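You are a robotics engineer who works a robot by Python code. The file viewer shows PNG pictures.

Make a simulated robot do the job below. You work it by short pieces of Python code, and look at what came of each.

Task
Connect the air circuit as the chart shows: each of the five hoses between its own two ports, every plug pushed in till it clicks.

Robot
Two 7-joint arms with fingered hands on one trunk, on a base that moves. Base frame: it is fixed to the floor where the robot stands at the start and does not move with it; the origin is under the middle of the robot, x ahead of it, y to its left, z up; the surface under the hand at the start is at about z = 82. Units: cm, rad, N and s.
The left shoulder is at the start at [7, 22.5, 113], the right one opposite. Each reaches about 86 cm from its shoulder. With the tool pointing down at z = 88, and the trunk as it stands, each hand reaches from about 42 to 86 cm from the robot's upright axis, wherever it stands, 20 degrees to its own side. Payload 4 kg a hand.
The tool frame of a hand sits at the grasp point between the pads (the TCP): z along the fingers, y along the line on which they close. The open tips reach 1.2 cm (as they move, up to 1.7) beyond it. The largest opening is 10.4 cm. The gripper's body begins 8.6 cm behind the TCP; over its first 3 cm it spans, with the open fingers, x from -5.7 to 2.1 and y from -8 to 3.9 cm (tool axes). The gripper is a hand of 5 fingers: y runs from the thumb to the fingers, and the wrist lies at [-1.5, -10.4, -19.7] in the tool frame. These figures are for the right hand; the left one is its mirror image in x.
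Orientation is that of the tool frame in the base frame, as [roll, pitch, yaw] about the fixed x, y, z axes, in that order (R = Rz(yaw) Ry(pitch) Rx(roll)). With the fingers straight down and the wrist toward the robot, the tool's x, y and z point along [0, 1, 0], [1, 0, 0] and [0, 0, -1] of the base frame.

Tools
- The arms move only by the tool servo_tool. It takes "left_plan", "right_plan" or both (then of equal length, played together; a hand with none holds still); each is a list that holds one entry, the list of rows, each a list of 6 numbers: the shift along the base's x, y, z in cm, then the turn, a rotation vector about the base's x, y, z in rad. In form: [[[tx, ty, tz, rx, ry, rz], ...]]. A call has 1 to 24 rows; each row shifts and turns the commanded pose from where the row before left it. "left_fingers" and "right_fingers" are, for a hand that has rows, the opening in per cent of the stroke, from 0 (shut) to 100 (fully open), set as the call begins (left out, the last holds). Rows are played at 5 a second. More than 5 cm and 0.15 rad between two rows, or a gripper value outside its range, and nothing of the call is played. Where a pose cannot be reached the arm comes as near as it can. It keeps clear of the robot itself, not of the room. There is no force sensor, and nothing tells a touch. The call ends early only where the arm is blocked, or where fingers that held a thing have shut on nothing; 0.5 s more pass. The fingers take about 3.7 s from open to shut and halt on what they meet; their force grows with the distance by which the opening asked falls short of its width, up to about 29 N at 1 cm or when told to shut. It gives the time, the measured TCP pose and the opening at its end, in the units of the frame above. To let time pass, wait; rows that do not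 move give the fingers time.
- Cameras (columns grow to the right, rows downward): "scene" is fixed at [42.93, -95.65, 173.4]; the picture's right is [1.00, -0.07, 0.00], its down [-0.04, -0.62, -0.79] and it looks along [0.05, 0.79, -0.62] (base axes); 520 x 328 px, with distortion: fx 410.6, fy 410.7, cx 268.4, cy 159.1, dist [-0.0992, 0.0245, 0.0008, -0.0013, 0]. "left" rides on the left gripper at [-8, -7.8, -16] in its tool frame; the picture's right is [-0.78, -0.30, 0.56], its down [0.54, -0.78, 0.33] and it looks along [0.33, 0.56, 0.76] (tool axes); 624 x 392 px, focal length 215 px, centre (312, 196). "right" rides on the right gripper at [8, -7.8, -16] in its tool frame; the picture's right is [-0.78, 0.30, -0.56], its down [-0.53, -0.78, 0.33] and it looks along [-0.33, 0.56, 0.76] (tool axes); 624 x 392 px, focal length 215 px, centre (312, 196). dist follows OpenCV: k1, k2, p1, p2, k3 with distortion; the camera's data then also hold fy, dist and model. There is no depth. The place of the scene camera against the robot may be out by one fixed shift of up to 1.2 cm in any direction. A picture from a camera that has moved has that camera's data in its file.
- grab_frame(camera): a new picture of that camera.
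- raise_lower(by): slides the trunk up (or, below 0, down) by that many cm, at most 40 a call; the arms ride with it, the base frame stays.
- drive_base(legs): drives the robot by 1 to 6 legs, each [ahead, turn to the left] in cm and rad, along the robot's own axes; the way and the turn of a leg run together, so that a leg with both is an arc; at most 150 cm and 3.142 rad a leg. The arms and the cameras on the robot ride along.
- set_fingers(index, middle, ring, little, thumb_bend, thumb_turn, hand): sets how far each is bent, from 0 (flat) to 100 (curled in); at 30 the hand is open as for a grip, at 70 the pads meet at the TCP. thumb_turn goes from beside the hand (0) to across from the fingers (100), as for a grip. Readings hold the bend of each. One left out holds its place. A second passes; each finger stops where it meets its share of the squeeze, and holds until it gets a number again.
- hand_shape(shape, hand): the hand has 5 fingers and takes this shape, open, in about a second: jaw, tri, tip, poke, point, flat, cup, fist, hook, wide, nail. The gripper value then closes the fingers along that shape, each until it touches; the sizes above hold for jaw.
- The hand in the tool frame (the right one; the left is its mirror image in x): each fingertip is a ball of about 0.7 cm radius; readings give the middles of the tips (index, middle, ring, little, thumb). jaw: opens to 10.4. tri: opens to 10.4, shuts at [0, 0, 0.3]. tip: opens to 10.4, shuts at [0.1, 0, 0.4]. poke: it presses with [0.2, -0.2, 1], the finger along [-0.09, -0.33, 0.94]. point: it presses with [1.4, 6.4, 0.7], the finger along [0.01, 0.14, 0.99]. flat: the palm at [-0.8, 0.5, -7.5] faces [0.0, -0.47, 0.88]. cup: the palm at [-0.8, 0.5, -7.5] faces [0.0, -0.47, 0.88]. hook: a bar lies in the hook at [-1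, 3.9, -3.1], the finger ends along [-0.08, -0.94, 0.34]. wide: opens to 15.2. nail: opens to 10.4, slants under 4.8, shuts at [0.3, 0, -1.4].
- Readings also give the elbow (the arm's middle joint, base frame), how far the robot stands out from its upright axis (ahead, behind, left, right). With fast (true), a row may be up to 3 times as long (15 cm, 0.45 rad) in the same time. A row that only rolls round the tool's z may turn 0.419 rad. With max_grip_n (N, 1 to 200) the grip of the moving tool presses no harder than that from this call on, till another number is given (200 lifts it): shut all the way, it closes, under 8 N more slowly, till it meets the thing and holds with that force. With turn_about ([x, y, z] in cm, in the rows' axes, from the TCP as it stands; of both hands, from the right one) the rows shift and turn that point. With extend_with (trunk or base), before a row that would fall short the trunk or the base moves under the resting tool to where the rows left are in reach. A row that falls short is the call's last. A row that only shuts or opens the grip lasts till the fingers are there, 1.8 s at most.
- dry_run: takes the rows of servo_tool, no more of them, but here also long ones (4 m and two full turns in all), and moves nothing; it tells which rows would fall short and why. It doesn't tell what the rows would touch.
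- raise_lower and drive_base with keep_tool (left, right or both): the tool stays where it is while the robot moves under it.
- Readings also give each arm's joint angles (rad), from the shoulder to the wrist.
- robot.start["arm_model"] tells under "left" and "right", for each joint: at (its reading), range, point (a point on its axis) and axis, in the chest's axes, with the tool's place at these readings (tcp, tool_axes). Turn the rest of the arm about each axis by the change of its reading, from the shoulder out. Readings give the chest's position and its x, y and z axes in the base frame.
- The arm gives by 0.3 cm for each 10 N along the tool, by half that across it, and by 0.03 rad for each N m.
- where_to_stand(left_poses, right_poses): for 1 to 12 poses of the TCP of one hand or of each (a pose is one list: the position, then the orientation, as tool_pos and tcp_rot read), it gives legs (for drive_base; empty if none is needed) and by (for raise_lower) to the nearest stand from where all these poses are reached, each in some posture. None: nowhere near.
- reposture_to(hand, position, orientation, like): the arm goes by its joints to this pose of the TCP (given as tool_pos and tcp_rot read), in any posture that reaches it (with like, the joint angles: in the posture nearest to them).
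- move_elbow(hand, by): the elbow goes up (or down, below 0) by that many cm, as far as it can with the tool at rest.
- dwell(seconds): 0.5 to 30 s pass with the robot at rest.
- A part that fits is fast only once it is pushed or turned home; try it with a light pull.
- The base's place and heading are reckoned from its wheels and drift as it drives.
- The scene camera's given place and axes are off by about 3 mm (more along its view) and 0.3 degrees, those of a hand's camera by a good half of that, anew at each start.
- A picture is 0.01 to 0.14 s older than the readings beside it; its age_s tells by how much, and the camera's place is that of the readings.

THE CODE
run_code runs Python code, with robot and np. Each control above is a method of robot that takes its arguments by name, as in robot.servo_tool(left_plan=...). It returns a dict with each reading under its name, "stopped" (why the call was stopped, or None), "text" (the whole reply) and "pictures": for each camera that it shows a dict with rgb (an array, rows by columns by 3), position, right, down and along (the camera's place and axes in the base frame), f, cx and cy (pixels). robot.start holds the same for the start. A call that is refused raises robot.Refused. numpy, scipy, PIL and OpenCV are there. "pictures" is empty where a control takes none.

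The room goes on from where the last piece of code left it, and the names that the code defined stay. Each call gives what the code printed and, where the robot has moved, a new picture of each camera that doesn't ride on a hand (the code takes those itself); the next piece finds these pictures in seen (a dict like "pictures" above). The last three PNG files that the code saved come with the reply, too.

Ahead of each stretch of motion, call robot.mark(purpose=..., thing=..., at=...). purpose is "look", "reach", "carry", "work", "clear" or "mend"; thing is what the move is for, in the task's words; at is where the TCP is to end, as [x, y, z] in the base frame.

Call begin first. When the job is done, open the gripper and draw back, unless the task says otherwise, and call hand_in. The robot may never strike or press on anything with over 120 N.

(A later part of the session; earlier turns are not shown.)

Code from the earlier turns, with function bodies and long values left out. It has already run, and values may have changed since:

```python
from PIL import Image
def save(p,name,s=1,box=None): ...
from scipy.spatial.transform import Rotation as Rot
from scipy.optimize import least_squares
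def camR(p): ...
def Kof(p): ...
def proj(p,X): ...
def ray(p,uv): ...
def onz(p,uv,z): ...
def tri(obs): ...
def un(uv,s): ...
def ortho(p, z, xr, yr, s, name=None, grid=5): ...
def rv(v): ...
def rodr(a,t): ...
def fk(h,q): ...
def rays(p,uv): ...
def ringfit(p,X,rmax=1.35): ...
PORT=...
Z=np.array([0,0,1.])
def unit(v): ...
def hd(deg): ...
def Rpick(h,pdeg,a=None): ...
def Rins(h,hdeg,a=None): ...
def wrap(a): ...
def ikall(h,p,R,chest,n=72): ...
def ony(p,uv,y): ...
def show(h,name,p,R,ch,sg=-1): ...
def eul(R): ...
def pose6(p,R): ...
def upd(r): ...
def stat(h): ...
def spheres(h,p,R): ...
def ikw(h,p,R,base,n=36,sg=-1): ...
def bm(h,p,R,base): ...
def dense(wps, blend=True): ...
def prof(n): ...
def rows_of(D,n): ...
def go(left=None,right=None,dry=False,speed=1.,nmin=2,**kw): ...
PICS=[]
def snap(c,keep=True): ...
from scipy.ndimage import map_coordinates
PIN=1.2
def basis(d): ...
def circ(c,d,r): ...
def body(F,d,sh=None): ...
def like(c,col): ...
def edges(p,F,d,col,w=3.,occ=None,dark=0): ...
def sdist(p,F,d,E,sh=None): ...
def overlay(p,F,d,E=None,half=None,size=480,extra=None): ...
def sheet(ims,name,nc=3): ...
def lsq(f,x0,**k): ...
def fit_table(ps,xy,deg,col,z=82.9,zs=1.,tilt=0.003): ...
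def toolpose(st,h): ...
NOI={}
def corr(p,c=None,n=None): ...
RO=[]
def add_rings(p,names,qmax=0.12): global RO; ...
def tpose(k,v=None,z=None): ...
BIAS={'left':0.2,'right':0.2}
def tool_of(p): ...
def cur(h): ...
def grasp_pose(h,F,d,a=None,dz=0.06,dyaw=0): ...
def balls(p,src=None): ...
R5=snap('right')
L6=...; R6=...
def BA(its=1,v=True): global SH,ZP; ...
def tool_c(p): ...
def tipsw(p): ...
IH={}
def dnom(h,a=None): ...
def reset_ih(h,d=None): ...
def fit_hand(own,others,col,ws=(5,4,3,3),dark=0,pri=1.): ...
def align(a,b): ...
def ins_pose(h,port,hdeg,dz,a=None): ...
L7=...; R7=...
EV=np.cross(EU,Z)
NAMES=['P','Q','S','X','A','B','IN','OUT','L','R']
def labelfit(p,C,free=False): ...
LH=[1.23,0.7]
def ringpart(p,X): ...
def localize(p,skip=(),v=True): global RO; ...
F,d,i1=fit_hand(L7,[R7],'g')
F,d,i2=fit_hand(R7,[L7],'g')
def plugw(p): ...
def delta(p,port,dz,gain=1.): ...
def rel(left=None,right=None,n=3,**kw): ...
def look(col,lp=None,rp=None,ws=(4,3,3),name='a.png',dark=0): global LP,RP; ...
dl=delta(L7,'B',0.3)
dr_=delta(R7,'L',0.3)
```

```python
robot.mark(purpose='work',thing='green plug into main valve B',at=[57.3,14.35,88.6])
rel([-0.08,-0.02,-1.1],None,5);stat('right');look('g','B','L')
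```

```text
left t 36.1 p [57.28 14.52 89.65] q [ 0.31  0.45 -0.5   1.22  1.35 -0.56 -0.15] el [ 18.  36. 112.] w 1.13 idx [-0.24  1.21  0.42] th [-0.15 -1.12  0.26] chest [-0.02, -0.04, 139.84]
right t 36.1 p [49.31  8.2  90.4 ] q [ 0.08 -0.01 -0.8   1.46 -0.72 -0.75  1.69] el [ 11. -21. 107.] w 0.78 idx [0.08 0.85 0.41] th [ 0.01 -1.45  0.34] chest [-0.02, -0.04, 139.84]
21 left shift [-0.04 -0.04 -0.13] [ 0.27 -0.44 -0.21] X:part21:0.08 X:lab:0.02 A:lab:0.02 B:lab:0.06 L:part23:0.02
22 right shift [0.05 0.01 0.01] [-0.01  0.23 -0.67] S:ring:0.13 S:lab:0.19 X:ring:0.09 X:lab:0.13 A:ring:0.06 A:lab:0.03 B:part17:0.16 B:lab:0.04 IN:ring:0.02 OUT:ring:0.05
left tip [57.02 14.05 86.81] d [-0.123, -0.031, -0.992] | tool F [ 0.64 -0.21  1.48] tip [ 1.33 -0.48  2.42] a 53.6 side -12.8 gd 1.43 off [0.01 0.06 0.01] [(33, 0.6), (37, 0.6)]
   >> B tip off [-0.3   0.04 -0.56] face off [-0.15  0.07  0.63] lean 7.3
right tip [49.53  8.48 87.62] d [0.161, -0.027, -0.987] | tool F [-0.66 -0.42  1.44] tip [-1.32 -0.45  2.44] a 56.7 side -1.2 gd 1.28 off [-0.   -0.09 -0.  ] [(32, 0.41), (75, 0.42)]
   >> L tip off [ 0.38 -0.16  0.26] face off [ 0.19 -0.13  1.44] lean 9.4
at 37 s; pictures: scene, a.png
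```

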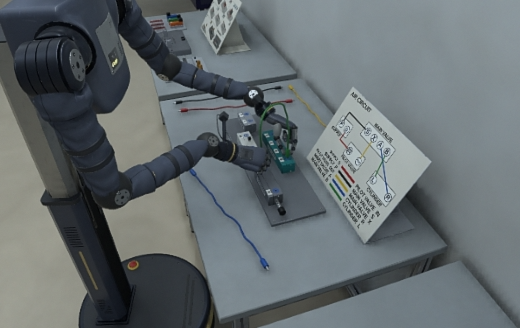

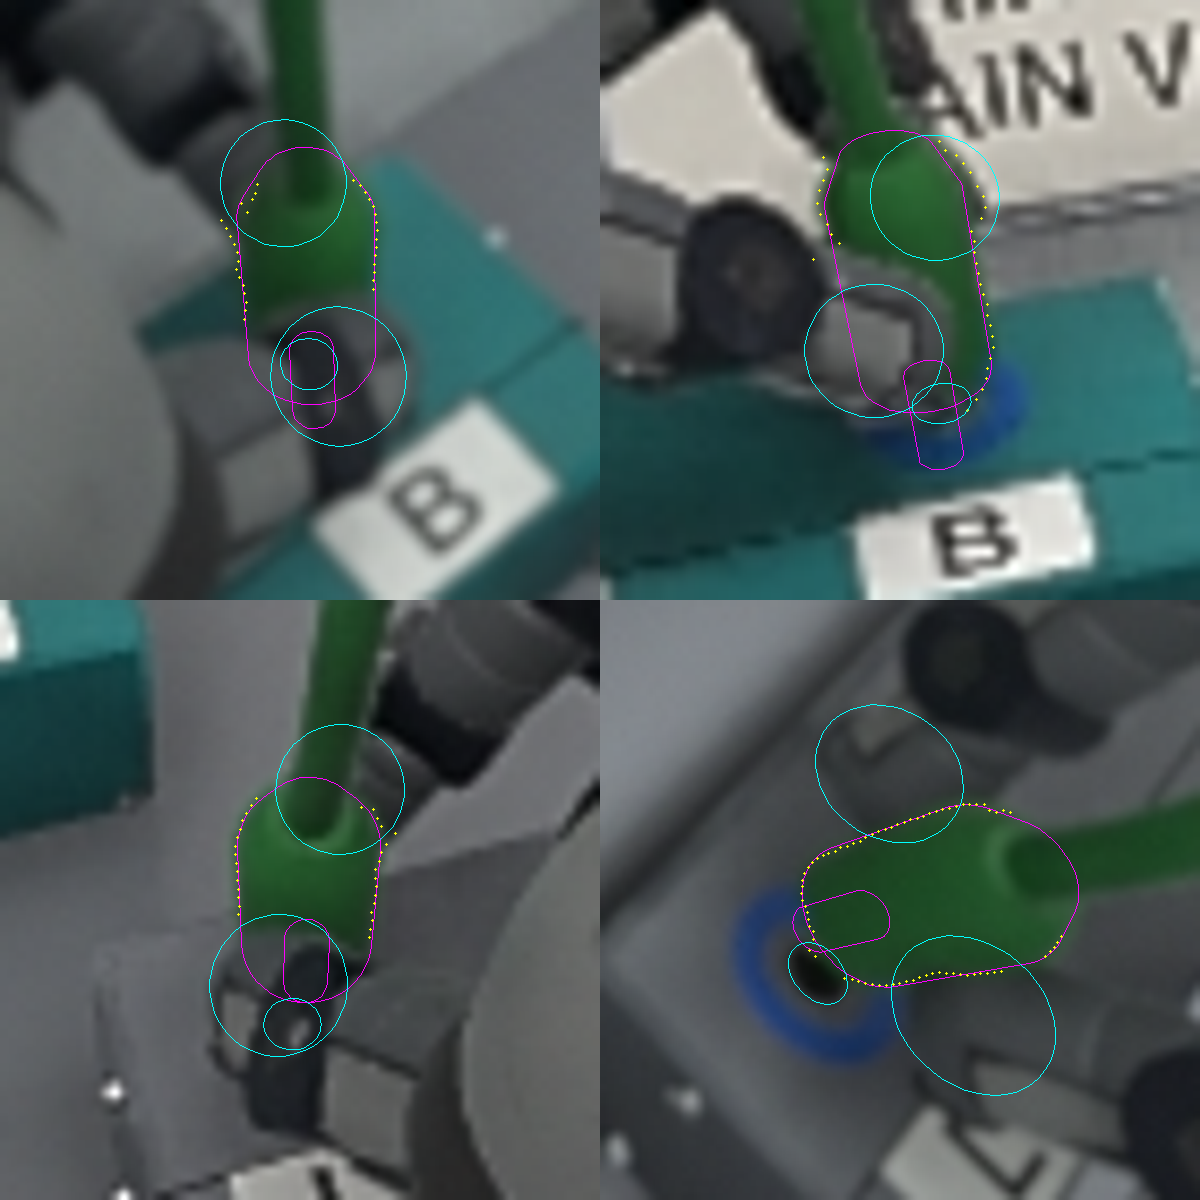

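```python
fr=[robot.grab_frame(camera='left')['pictures']['left'] for i in range(6)]
sheet([Image.fromarray(p['rgb']).crop((280,200,480,350)).resize((520,390),Image.BICUBIC) for p in fr],'a.png',3)
print([float(np.abs(fr[i]['rgb'].astype(int)-fr[0]['rgb'])[280:340,390:520].mean().round(2)) for i in range(6)])
sheet([Image.fromarray(PICS[i]['rgb']).crop((225,155,285,215)).resize((500,500),Image.BICUBIC) for i in [16]]+[Image.fromarray(PICS[i]['rgb']).crop((215,130,295,210)).resize((500,500),Image.BICUBIC) for i in [19,22]]+[Image.fromarray(PICS[i]['rgb']).crop((285,205,365,285)).resize((500,500),Image.BICUBIC) for i in [17,18,21]],'b.png',3)
```

```text
[0.0, 4.81, 0.94, 1.92, 5.25, 5.03]
at 37 s; pictures: a.png, b.png
```

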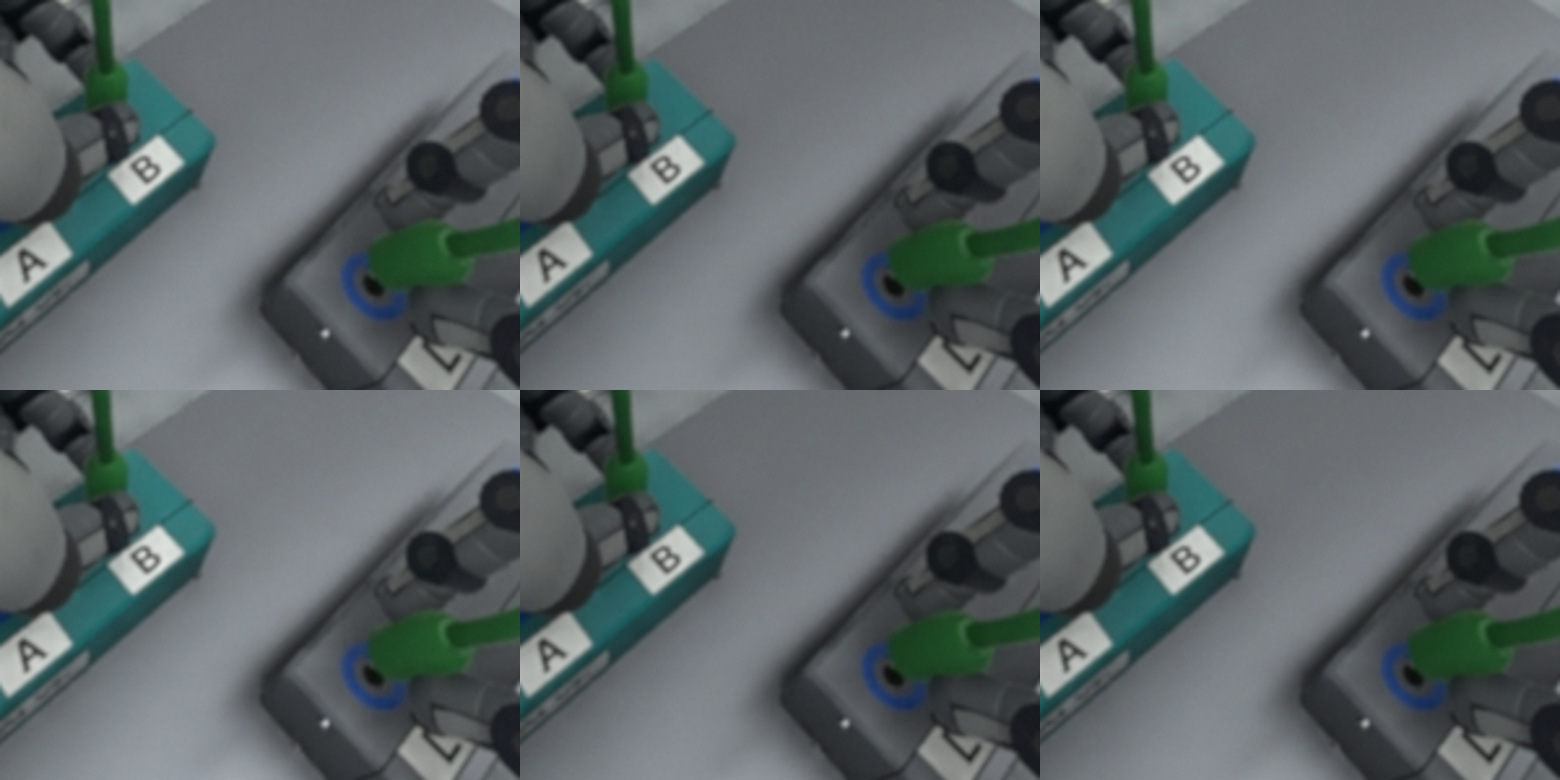

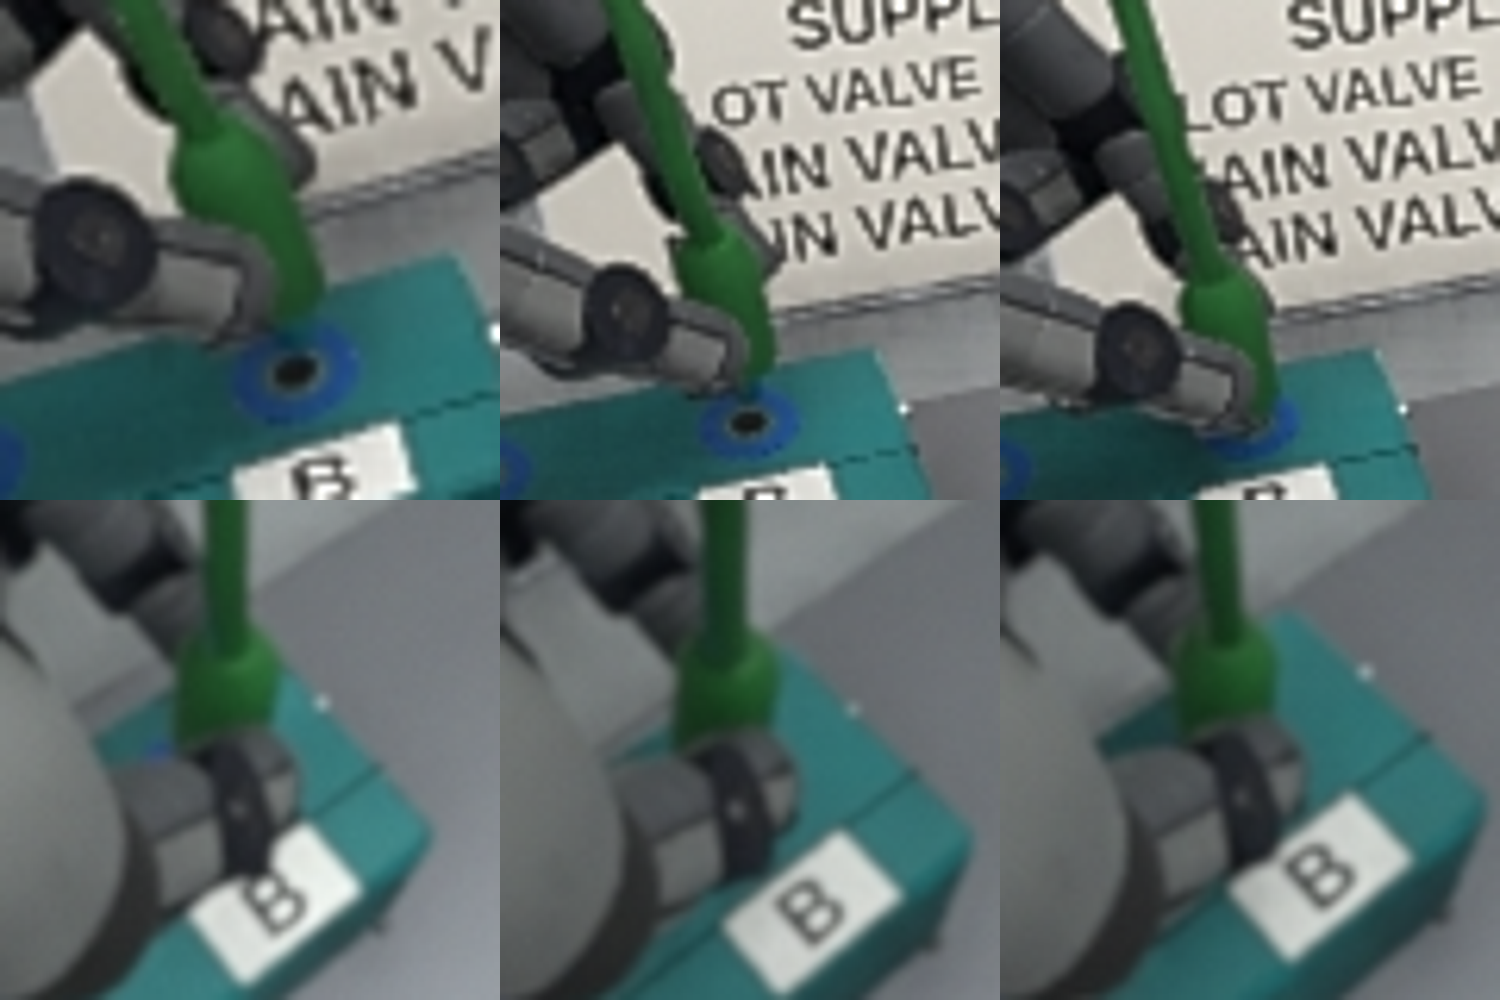

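```python
t0=tool_c(LP)[0]
rel([0,0,-1.05],None,5);stat('right');look('g','B','L');print('tool moved',tool_c(LP)[0]-t0,tool_c(LP)[0])
```

```text
left t 38.6 p [57.24 14.51 88.79] q [ 0.31  0.43 -0.49  1.18  1.38 -0.55 -0.2 ] el [ 18.  35. 112.] w 0.98 idx [-0.05  1.2   0.31] th [-0.31 -1.07  0.19] chest [-0.11, -0.01, 139.89]
right t 38.6 p [49.2   8.09 90.41] q [ 0.08 -0.01 -0.8   1.46 -0.72 -0.75  1.69] el [ 11. -21. 107.] w 0.85 idx [0.08 0.85 0.41] th [ 0.01 -1.45  0.34] chest [-0.11, -0.01, 139.89]
23 left shift [ 0.05 -0.04  0.07] [-0.41  0.11  0.27] X:lab:0.05 A:lab:0.04 B:lab:0.07 L:part26:0.02
24 right shift [0.09 0.09 0.01] [-0.16  0.07 -0.14] S:ring:0.13 S:lab:0.09 X:ring:0.05 X:lab:0.11 A:part36:0.01 A:lab:0.02 B:lab:0.06 IN:ring:0.05 OUT:part32:0.01
left tip [57.13 14.05 86.26] d [-0.076, -0.022, -0.997] | tool F [ 0.56 -0.16  1.32] tip [ 1.28 -0.37  2.26] a 52.7 side -10.3 gd 1.32 off [-0.05  0.01  0.04] [(33, 0.68), (34, 0.57)]
   >> B tip off [-0.19  0.03 -1.11] face off [-0.1   0.06  0.09] lean 4.5
right tip [49.34  8.55 87.67] d [0.11, 0.011, -0.994] | tool F [-0.62 -0.5   1.41] tip [-1.27 -0.6   2.42] a 57.6 side -4.8 gd 1.25 off [-0.   -0.1  -0.01] [(32, 0.38), (67, 0.46)]
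   >> L tip off [ 0.19 -0.09  0.3 ] face off [ 0.05 -0.1   1.5 ] lean 6.4
tool moved [ 0.01 -0.04 -0.71] [57.27 14.47 88.85]
at 39 s; pictures: scene, a.png
```

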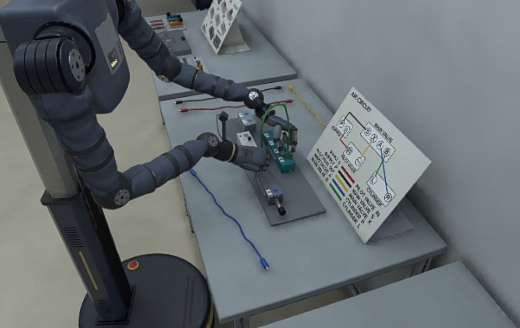

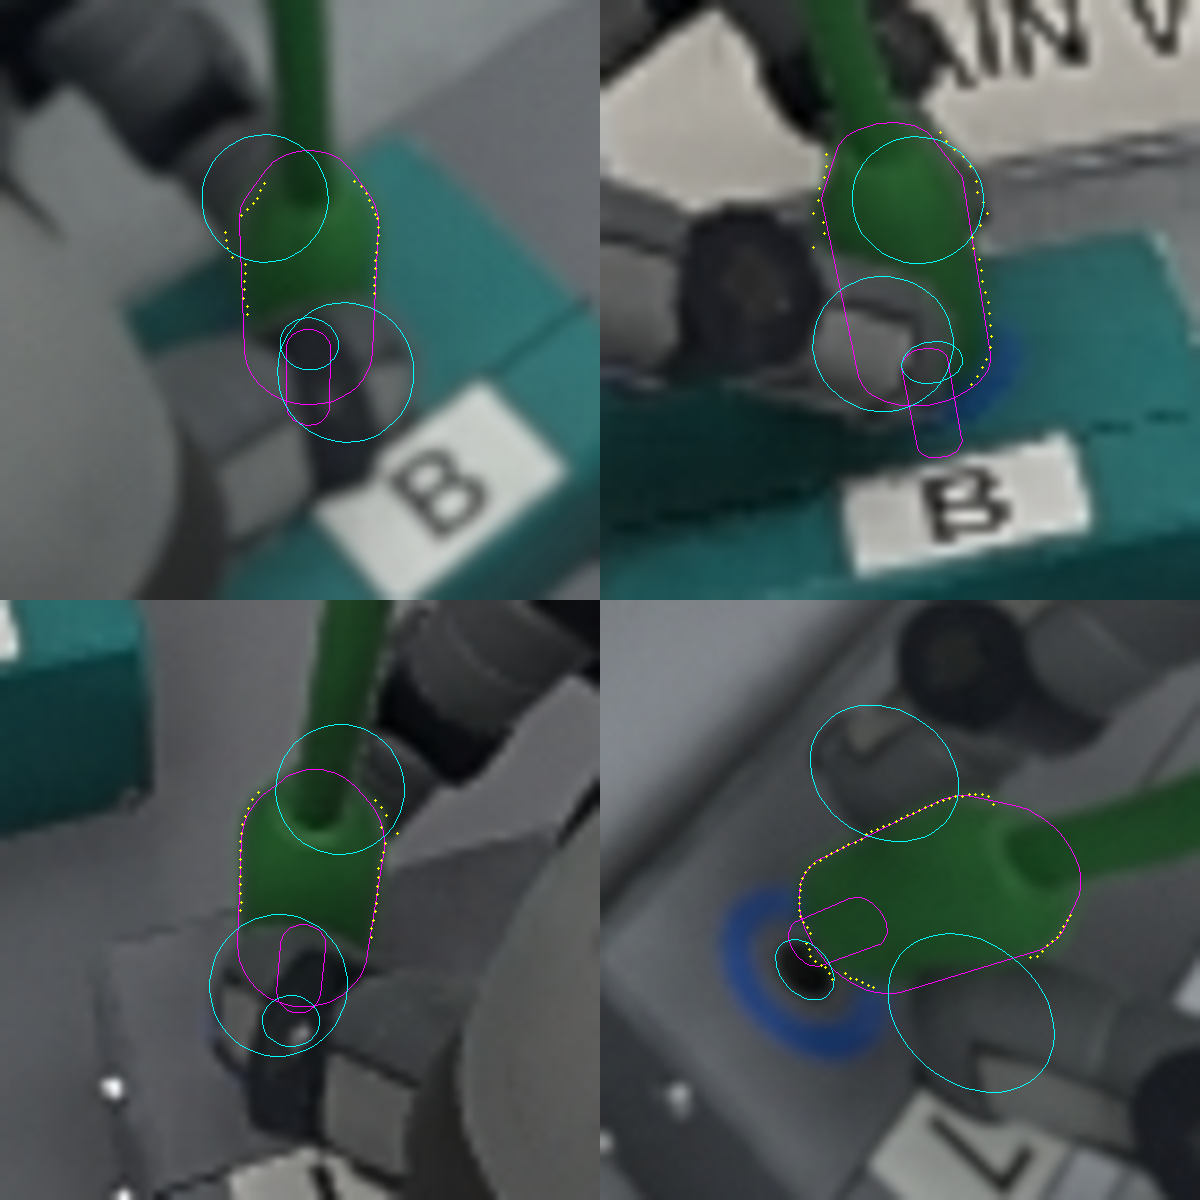

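```python
def fingocc(p,own,c):
    if own is None: return None
    t,R=tool_c(own);ti,tt=tipsw(own)
    B=[(ti,.75),(tt,.8),(ti+R@[0,.7,-.7],.8),(ti+R@[0,1.2,-1.4],.85),(tt+R@[0,-.5,-.8],.85),(tt+R@[0,-1,-1.7],1.),(tt+R@[0,-1.3,-2.7],1.)]
    O=[(unit(q-p['position']),r/np.linalg.norm(q-p['position'])+.004) for q,r in B if np.linalg.norm(q-p['position'])<np.linalg.norm(c-p['position'])+0.15]
    return lambda uv:any(np.linalg.norm(rays(p,[uv])[0]-v)<r for v,r in O)
def seat(k,pics,col,own=None,z0=0.):
    out=[];ims=[]
    for p in pics:
        q=corr(p);z=z0
        for w in [3.5,3]:
            E=edges(q,PORT[k]+z*Z,-Z,col,w,fingocc(q,own,PORT[k]+1.5*Z))
            if len(E)<8: break
            z=lsq(lambda x:np.r_[sdist(q,PORT[k]+x[0]*Z,-Z,E)-BIAS[p['cam']]-x[1],x[1]/.1],[z,0],loss='soft_l1',f_scale=.4).x[0]
        out.append((p['cam'],round(float(z),2),len(E)));ims.append(overlay(q,PORT[k]+z*Z,-Z,E,size=400))
    print('seat',k,out);return ims
i0=seat('B',[LP,RP],'g',LP);t0=tool_c(LP)[0]
rel([0,0,0.8],delta(RP,'L',0.25,0.6),4);look('g','B','L');print('tool moved',tool_c(LP)[0]-t0)
i1=seat('B',[LP,RP],'g',LP);sheet(i0+i1,'b.png',2)
```

```text
seat B [('left', -0.18, 27), ('right', 0.33, 35)]
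left t 40.9 p [57.28 14.38 89.08] q [ 0.31  0.44 -0.5   1.2   1.35 -0.56 -0.16] el [ 18.  36. 112.] w 0.93 idx [-0.47  1.08  0.42] th [ 0.28 -1.16  0.19] chest [0.02, -0.09, 139.96]
right t 40.9 p [49.27  8.26 90.32] q [ 0.1  -0.01 -0.8   1.47 -0.6  -0.82  1.61] el [ 12. -21. 107.] w 0.93 idx [0.08 0.85 0.41] th [ 0.05 -1.58  0.16] chest [0.02, -0.09, 139.96]
25 left shift [-0.05 -0.06  0.03] [ 0.03 -0.21  0.13] X:lab:0.05 A:lab:0.08 B:lab:0.04
26 right shift [0.04 0.07 0.01] [-0.23  0.25 -0.28] S:ring:0.15 S:lab:0.11 X:ring:0.09 X:lab:0.15 A:part36:0.10 A:lab:0.02 B:lab:0.07 IN:ring:0.01 OUT:ring:0.01
left tip [57.23 14.09 86.26] d [0.04, -0.033, -0.999] | tool F [ 0.82 -0.13  1.37] tip [ 1.55 -0.2   2.32] a 52.9 side -3.1 gd 1.41 off [ 0.07 -0.01 -0.05] [(32, 0.55), (37, 0.43)]
   >> B tip off [-0.09  0.07 -1.1 ] face off [-0.14  0.11  0.1 ] lean 3.0
right tip [49.17  8.63 87.54] d [0.045, -0.003, -0.999] | tool F [-0.65 -0.49  1.43] tip [-1.3  -0.58  2.44] a 57.4 side -4.4 gd 1.36 off [ 0.01 -0.02  0.01] [(33, 0.43), (66, 0.49)]
   >> L tip off [ 0.02 -0.01  0.17] face off [-0.03 -0.01  1.37] lean 2.6
tool moved [-0.09 -0.12  0.2 ]
seat B [('left', -0.33, 32), ('right', 0.31, 33)]
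at 41 s; pictures: scene, a.png, b.png
```

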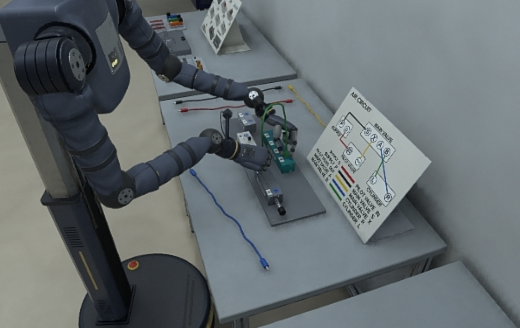

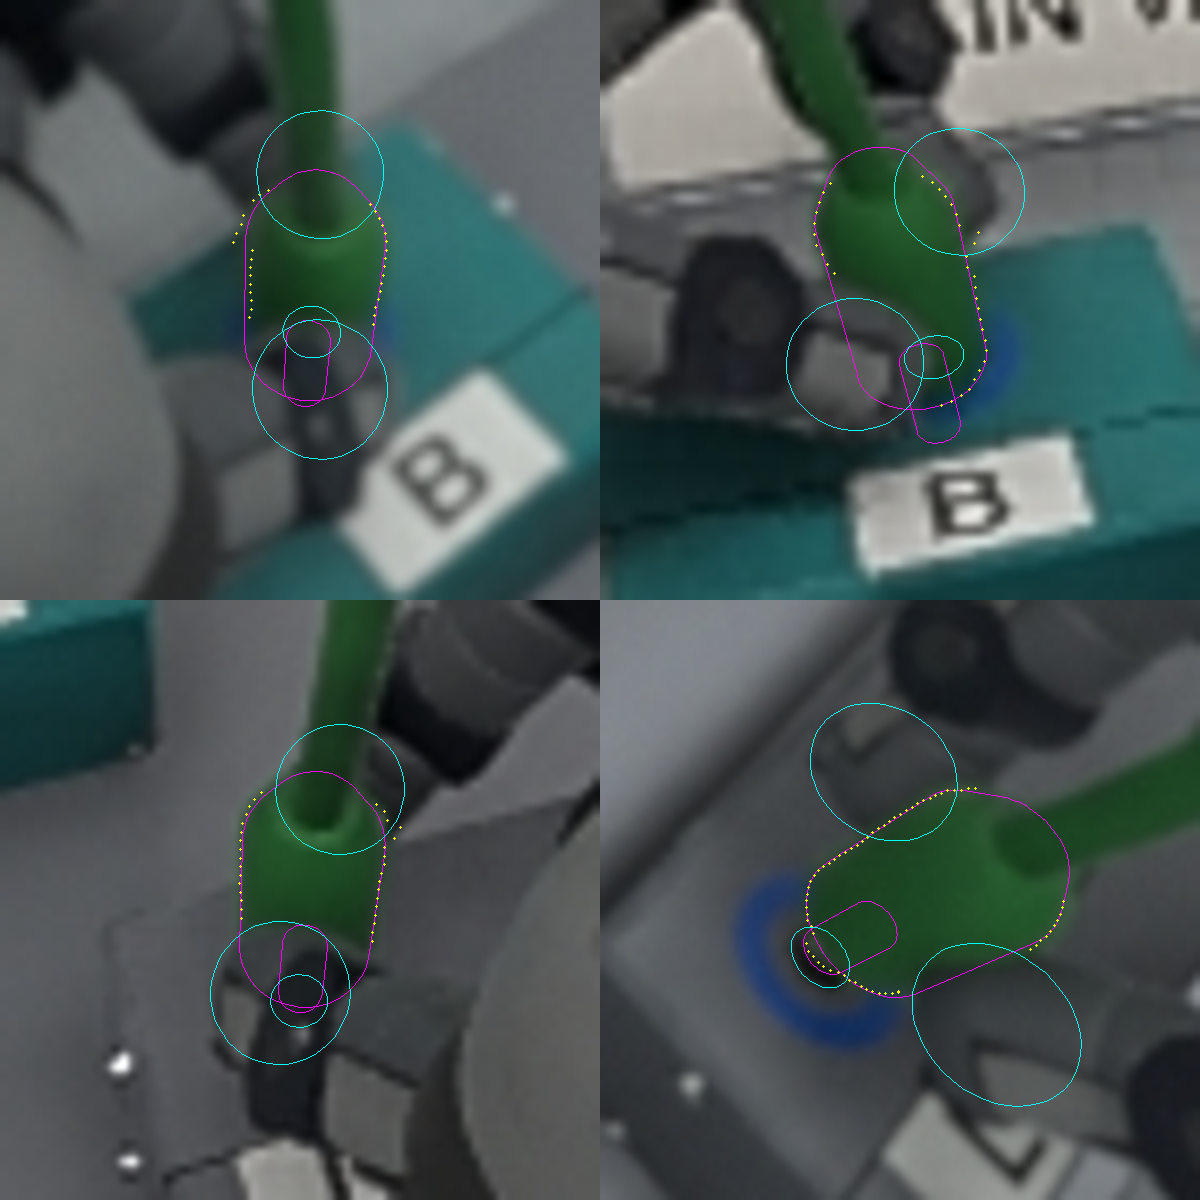

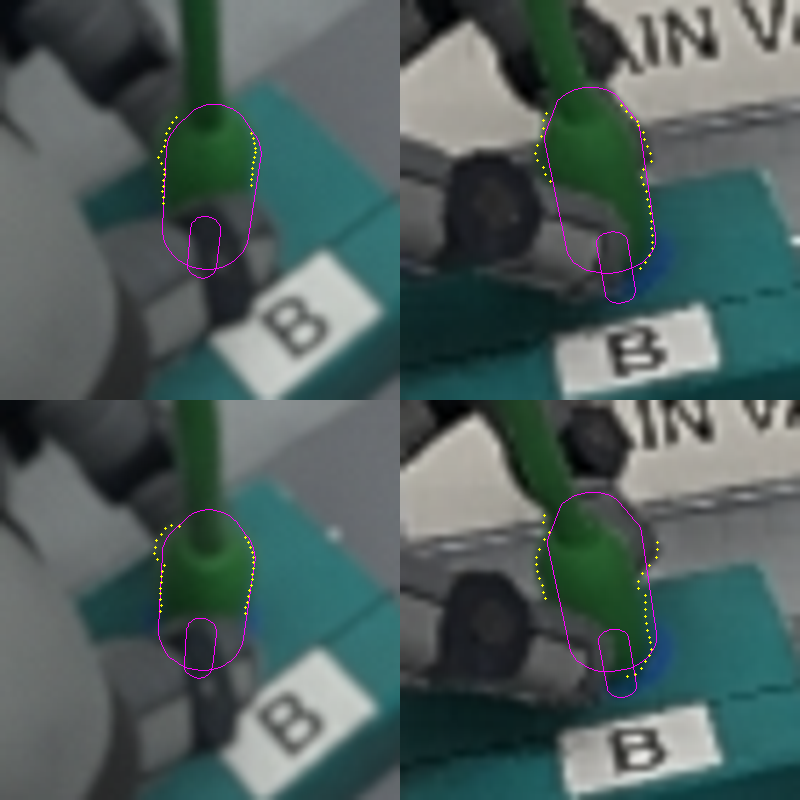

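```python
robot.mark(purpose='work',thing='green plug into cylinder L',at=[49.3,8.25,88.6])
t0=tool_c(RP)[0]
rel([0,0,-0.3],[0,0,-0.75],4);look('g',None,'L');print('tool moved',tool_c(RP)[0]-t0)
```

```text
left t 42.8 p [57.15 14.45 88.94] q [ 0.31  0.43 -0.5   1.19  1.36 -0.56 -0.17] el [ 18.  35. 112.] w 0.86 idx [-0.25  1.12  0.44] th [ 0.25 -1.07  0.16] chest [-0.05, -0.03, 139.84]
right t 42.8 p [49.26  8.26 89.6 ] q [ 0.1  -0.01 -0.8   1.44 -0.61 -0.8   1.62] el [ 12. -21. 107.] w 0.92 idx [0.08 0.85 0.41] th [ 0.11 -1.51  0.15] chest [-0.05, -0.03, 139.84]
27 left shift [ 0.01 -0.09  0.07] [-0.27 -0.25  0.14] X:lab:0.03 A:lab:0.03 B:lab:0.04
28 right shift [0.05 0.04 0.05] [ 0.06 -0.21 -0.59] S:ring:0.13 S:lab:0.17 X:ring:0.18 X:lab:0.07 A:part36:0.05 A:lab:0.03 B:lab:0.01 IN:part32:0.05 OUT:ring:0.05
right tip [49.08  8.87 87.  ] d [0.03, 0.066, -0.997] | tool F [-0.47 -0.61  1.36] tip [-1.05 -0.75  2.4 ] a 60.7 side -6.6 gd 1.25 off [ 0.04 -0.13  0.  ] [(33, 0.44), (64, 0.42)]
   >> L tip off [-0.07  0.23 -0.37] face off [-0.11  0.15  0.83] lean 4.1
tool moved [ 0.01 -0.   -0.68]
at 43 s; pictures: scene, a.png
```

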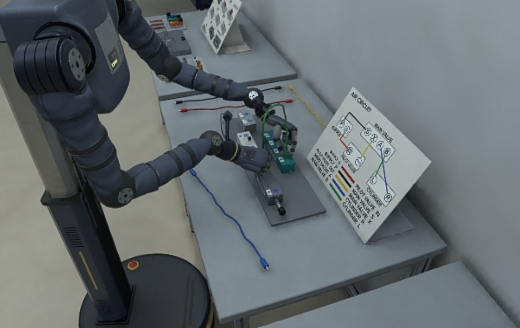

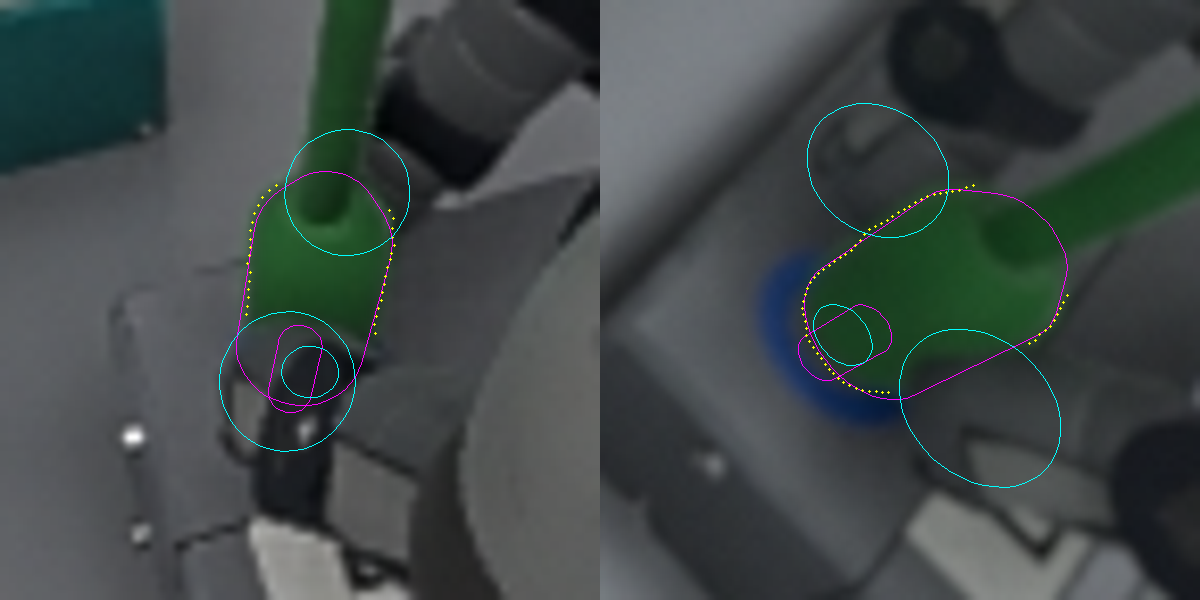

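```python
t0=tool_c(RP)[0]
rel(None,[0.03,0.03,-1.25],5);look('g',None,'L');print('tool moved',tool_c(RP)[0]-t0)
```

```text
right t 44.5 p [49.3   8.15 88.8 ] q [ 0.1  -0.02 -0.79  1.41 -0.64 -0.76  1.65] el [ 12. -20. 107.] w 0.71 idx [0.08 0.85 0.41] th [ 0.33 -1.3   0.19] chest [-0.1, -0.05, 139.83]
29 left shift [-0.03 -0.13 -0.03] [-0.06 -0.39  0.19] X:lab:0.02
30 right shift [ 0.11  0.11 -0.01] [ 0.41 -0.07 -1.77] S:ring:0.14 S:lab:0.17 X:ring:0.10 X:lab:0.14 A:part36:0.05 A:lab:0.05 B:lab:0.07 IN:part23:0.13 OUT:ring:0.02
right tip [49.17  8.65 86.29] d [-0.028, -0.025, -0.999] | tool F [-0.43 -0.5   1.21] tip [-1.12 -0.67  2.17] a 54.5 side -8.1 gd 1.13 off [ 0.02 -0.12 -0.01] [(31, 0.21), (54, 0.41)]
   >> L tip off [ 0.02  0.   -1.07] face off [0.05 0.03 0.13] lean 2.1
tool moved [ 0.09 -0.04 -0.87]
at 45 s; pictures: scene, a.png
```

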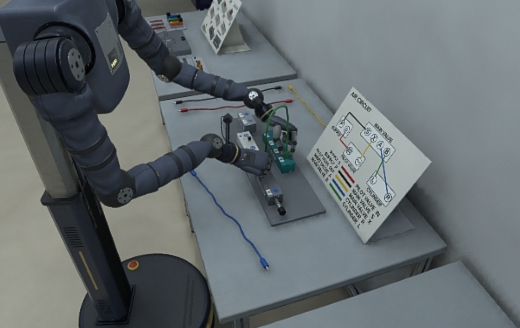

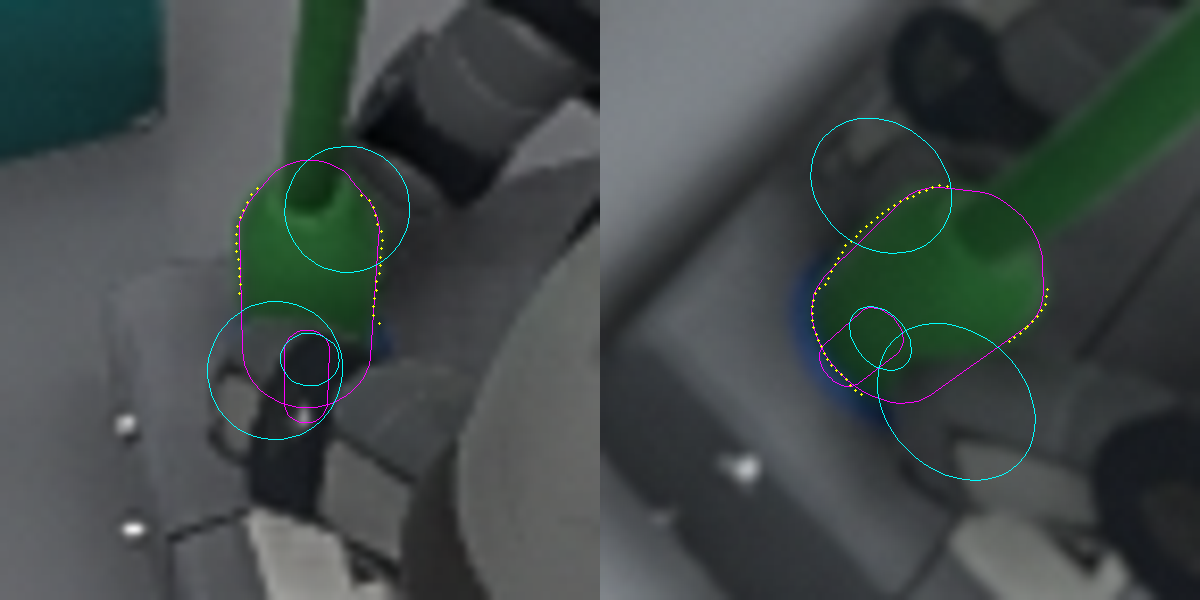

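```python
t0=tool_c(RP)[0]
rel(None,[0,0,0.9],3);look('g',None,'L');print('tool moved',tool_c(RP)[0]-t0)
save(LP,'b.png',2)
```

```text
right t 45.6 p [49.2   8.36 88.89] q [ 0.1  -0.02 -0.79  1.42 -0.62 -0.78  1.63] el [ 12. -20. 107.] w 0.68 idx [0.08 0.85 0.41] th [ 0.19 -1.45  0.17] chest [0.09, 0.04, 139.86]
31 left shift [-0.03 -0.23  0.  ] [-0.28 -0.42  0.26] X:lab:0.03 A:lab:0.04
32 right shift [ 0.14 -0.07  0.03] [-0.85  0.19  0.23] S:ring:0.03 S:lab:0.17 X:ring:0.07 X:lab:0.04 A:part36:0.11 A:lab:0.05 B:lab:0.04 IN:part24:0.03 OUT:ring:0.08
right tip [49.15  8.64 86.21] d [0.008, -0.023, -1.0] | tool F [-0.57 -0.51  1.37] tip [-1.24 -0.63  2.36] a 55.8 side -5.9 gd 1.31 off [ 0.03 -0.07  0.01] [(32, 0.24), (57, 0.24)]
   >> L tip off [ 0.   -0.01 -1.15] face off [-0.01  0.02  0.05] lean 1.4
tool moved [-0.06  0.03  0.14]
at 46 s; pictures: scene, a.png, b.png
```

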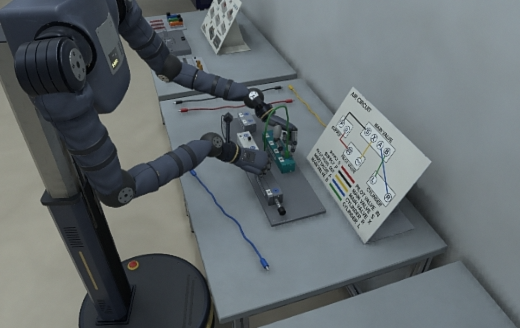

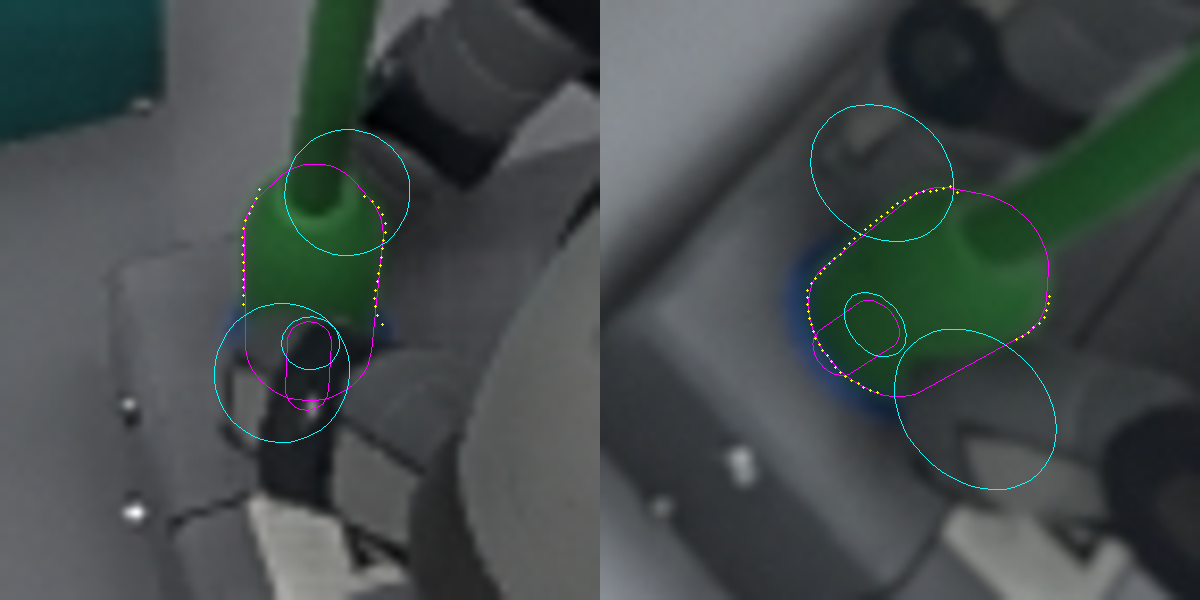

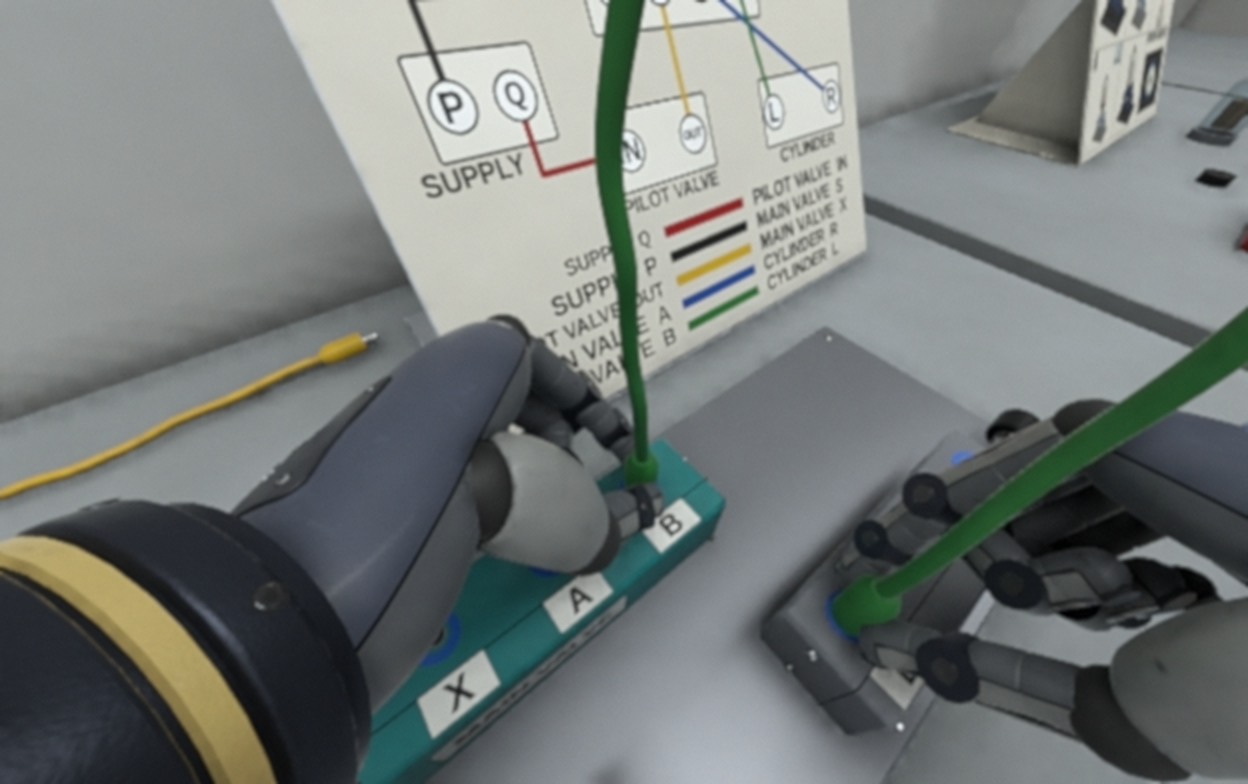

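```python
robot.mark(purpose='clear',thing='green hose',at=[54,22,95])
def release(hs,back=5.5,up=4.5,ease=None,opening=34):
    a={}
    for h in hs:
        p,R=cur(h);b=unit(np.r_[-R[:2,2],0]);e=(ease or {}).get(h,0)
        rows=[[0,0,e/2,0,0,0]]*2+[[0.]*6]*2+[[float(x) for x in np.r_[(b*back+Z*up)*w,0,0,0]] for w in [.1,.2,.27,.27,.16]]
        a[h+'_plan']=[rows];a[h+'_fingers']=opening
    r=upd(robot.servo_tool(**a))
    for h in hs: stat(h)
release(['left','right'],ease={'right':-0.35})
LP=localize(snap('left'));RP=localize(snap('right'));SP=snap('scene')
sheet(seat('B',[LP,RP],'g')+seat('L',[LP,RP],'g'),'a.png',4)
sheet([Image.fromarray(p['rgb']).resize((1092,686),Image.BICUBIC) for p in [LP,RP]],'b.png',1);save(SP,'c.png',6,(160,70,360,240))
```

```text
left t 47.9 p [57.14 20.03 93.43] q [ 0.29  0.57 -0.44  1.32  1.41 -0.65 -0.13] el [ 17.  40. 113.] w 3.64 idx [0.   2.5  0.39] th [ 0.07 -2.6   0.23] chest [0.07, 0.07, 139.91]
right t 47.9 p [46.47  3.53 93.32] q [ 0.01  0.13 -0.79  1.74 -0.51 -0.9   1.53] el [  9. -25. 107.] w 3.72 idx [-0.01  2.52  0.39] th [-0.03 -2.59  0.23] chest [0.07, 0.07, 139.91]
33 left shift [-0.06 -0.11 -0.04] [ 0.43 -0.46 -0.36] S:ring:0.12 S:lab:0.05 X:part21:0.09 X:lab:0.05 A:lab:0.06 B:lab:0.05 L:lab:0.07 R:part34:0.08
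34 right shift [0.01 0.08 0.  ] [-0.07  0.65 -0.5 ] S:ring:0.06 S:lab:0.06 X:ring:0.06 X:lab:0.07 A:ring:0.02 A:lab:0.15 B:lab:0.06 IN:ring:0.02 OUT:part32:0.07 L:lab:0.07
seat B [('left', -0.0, 50), ('right', 0.2, 48)]
seat L [('left', 0.01, 65), ('right', -0.02, 51)]
at 48 s; pictures: scene, a.png, b.png, c.png
```

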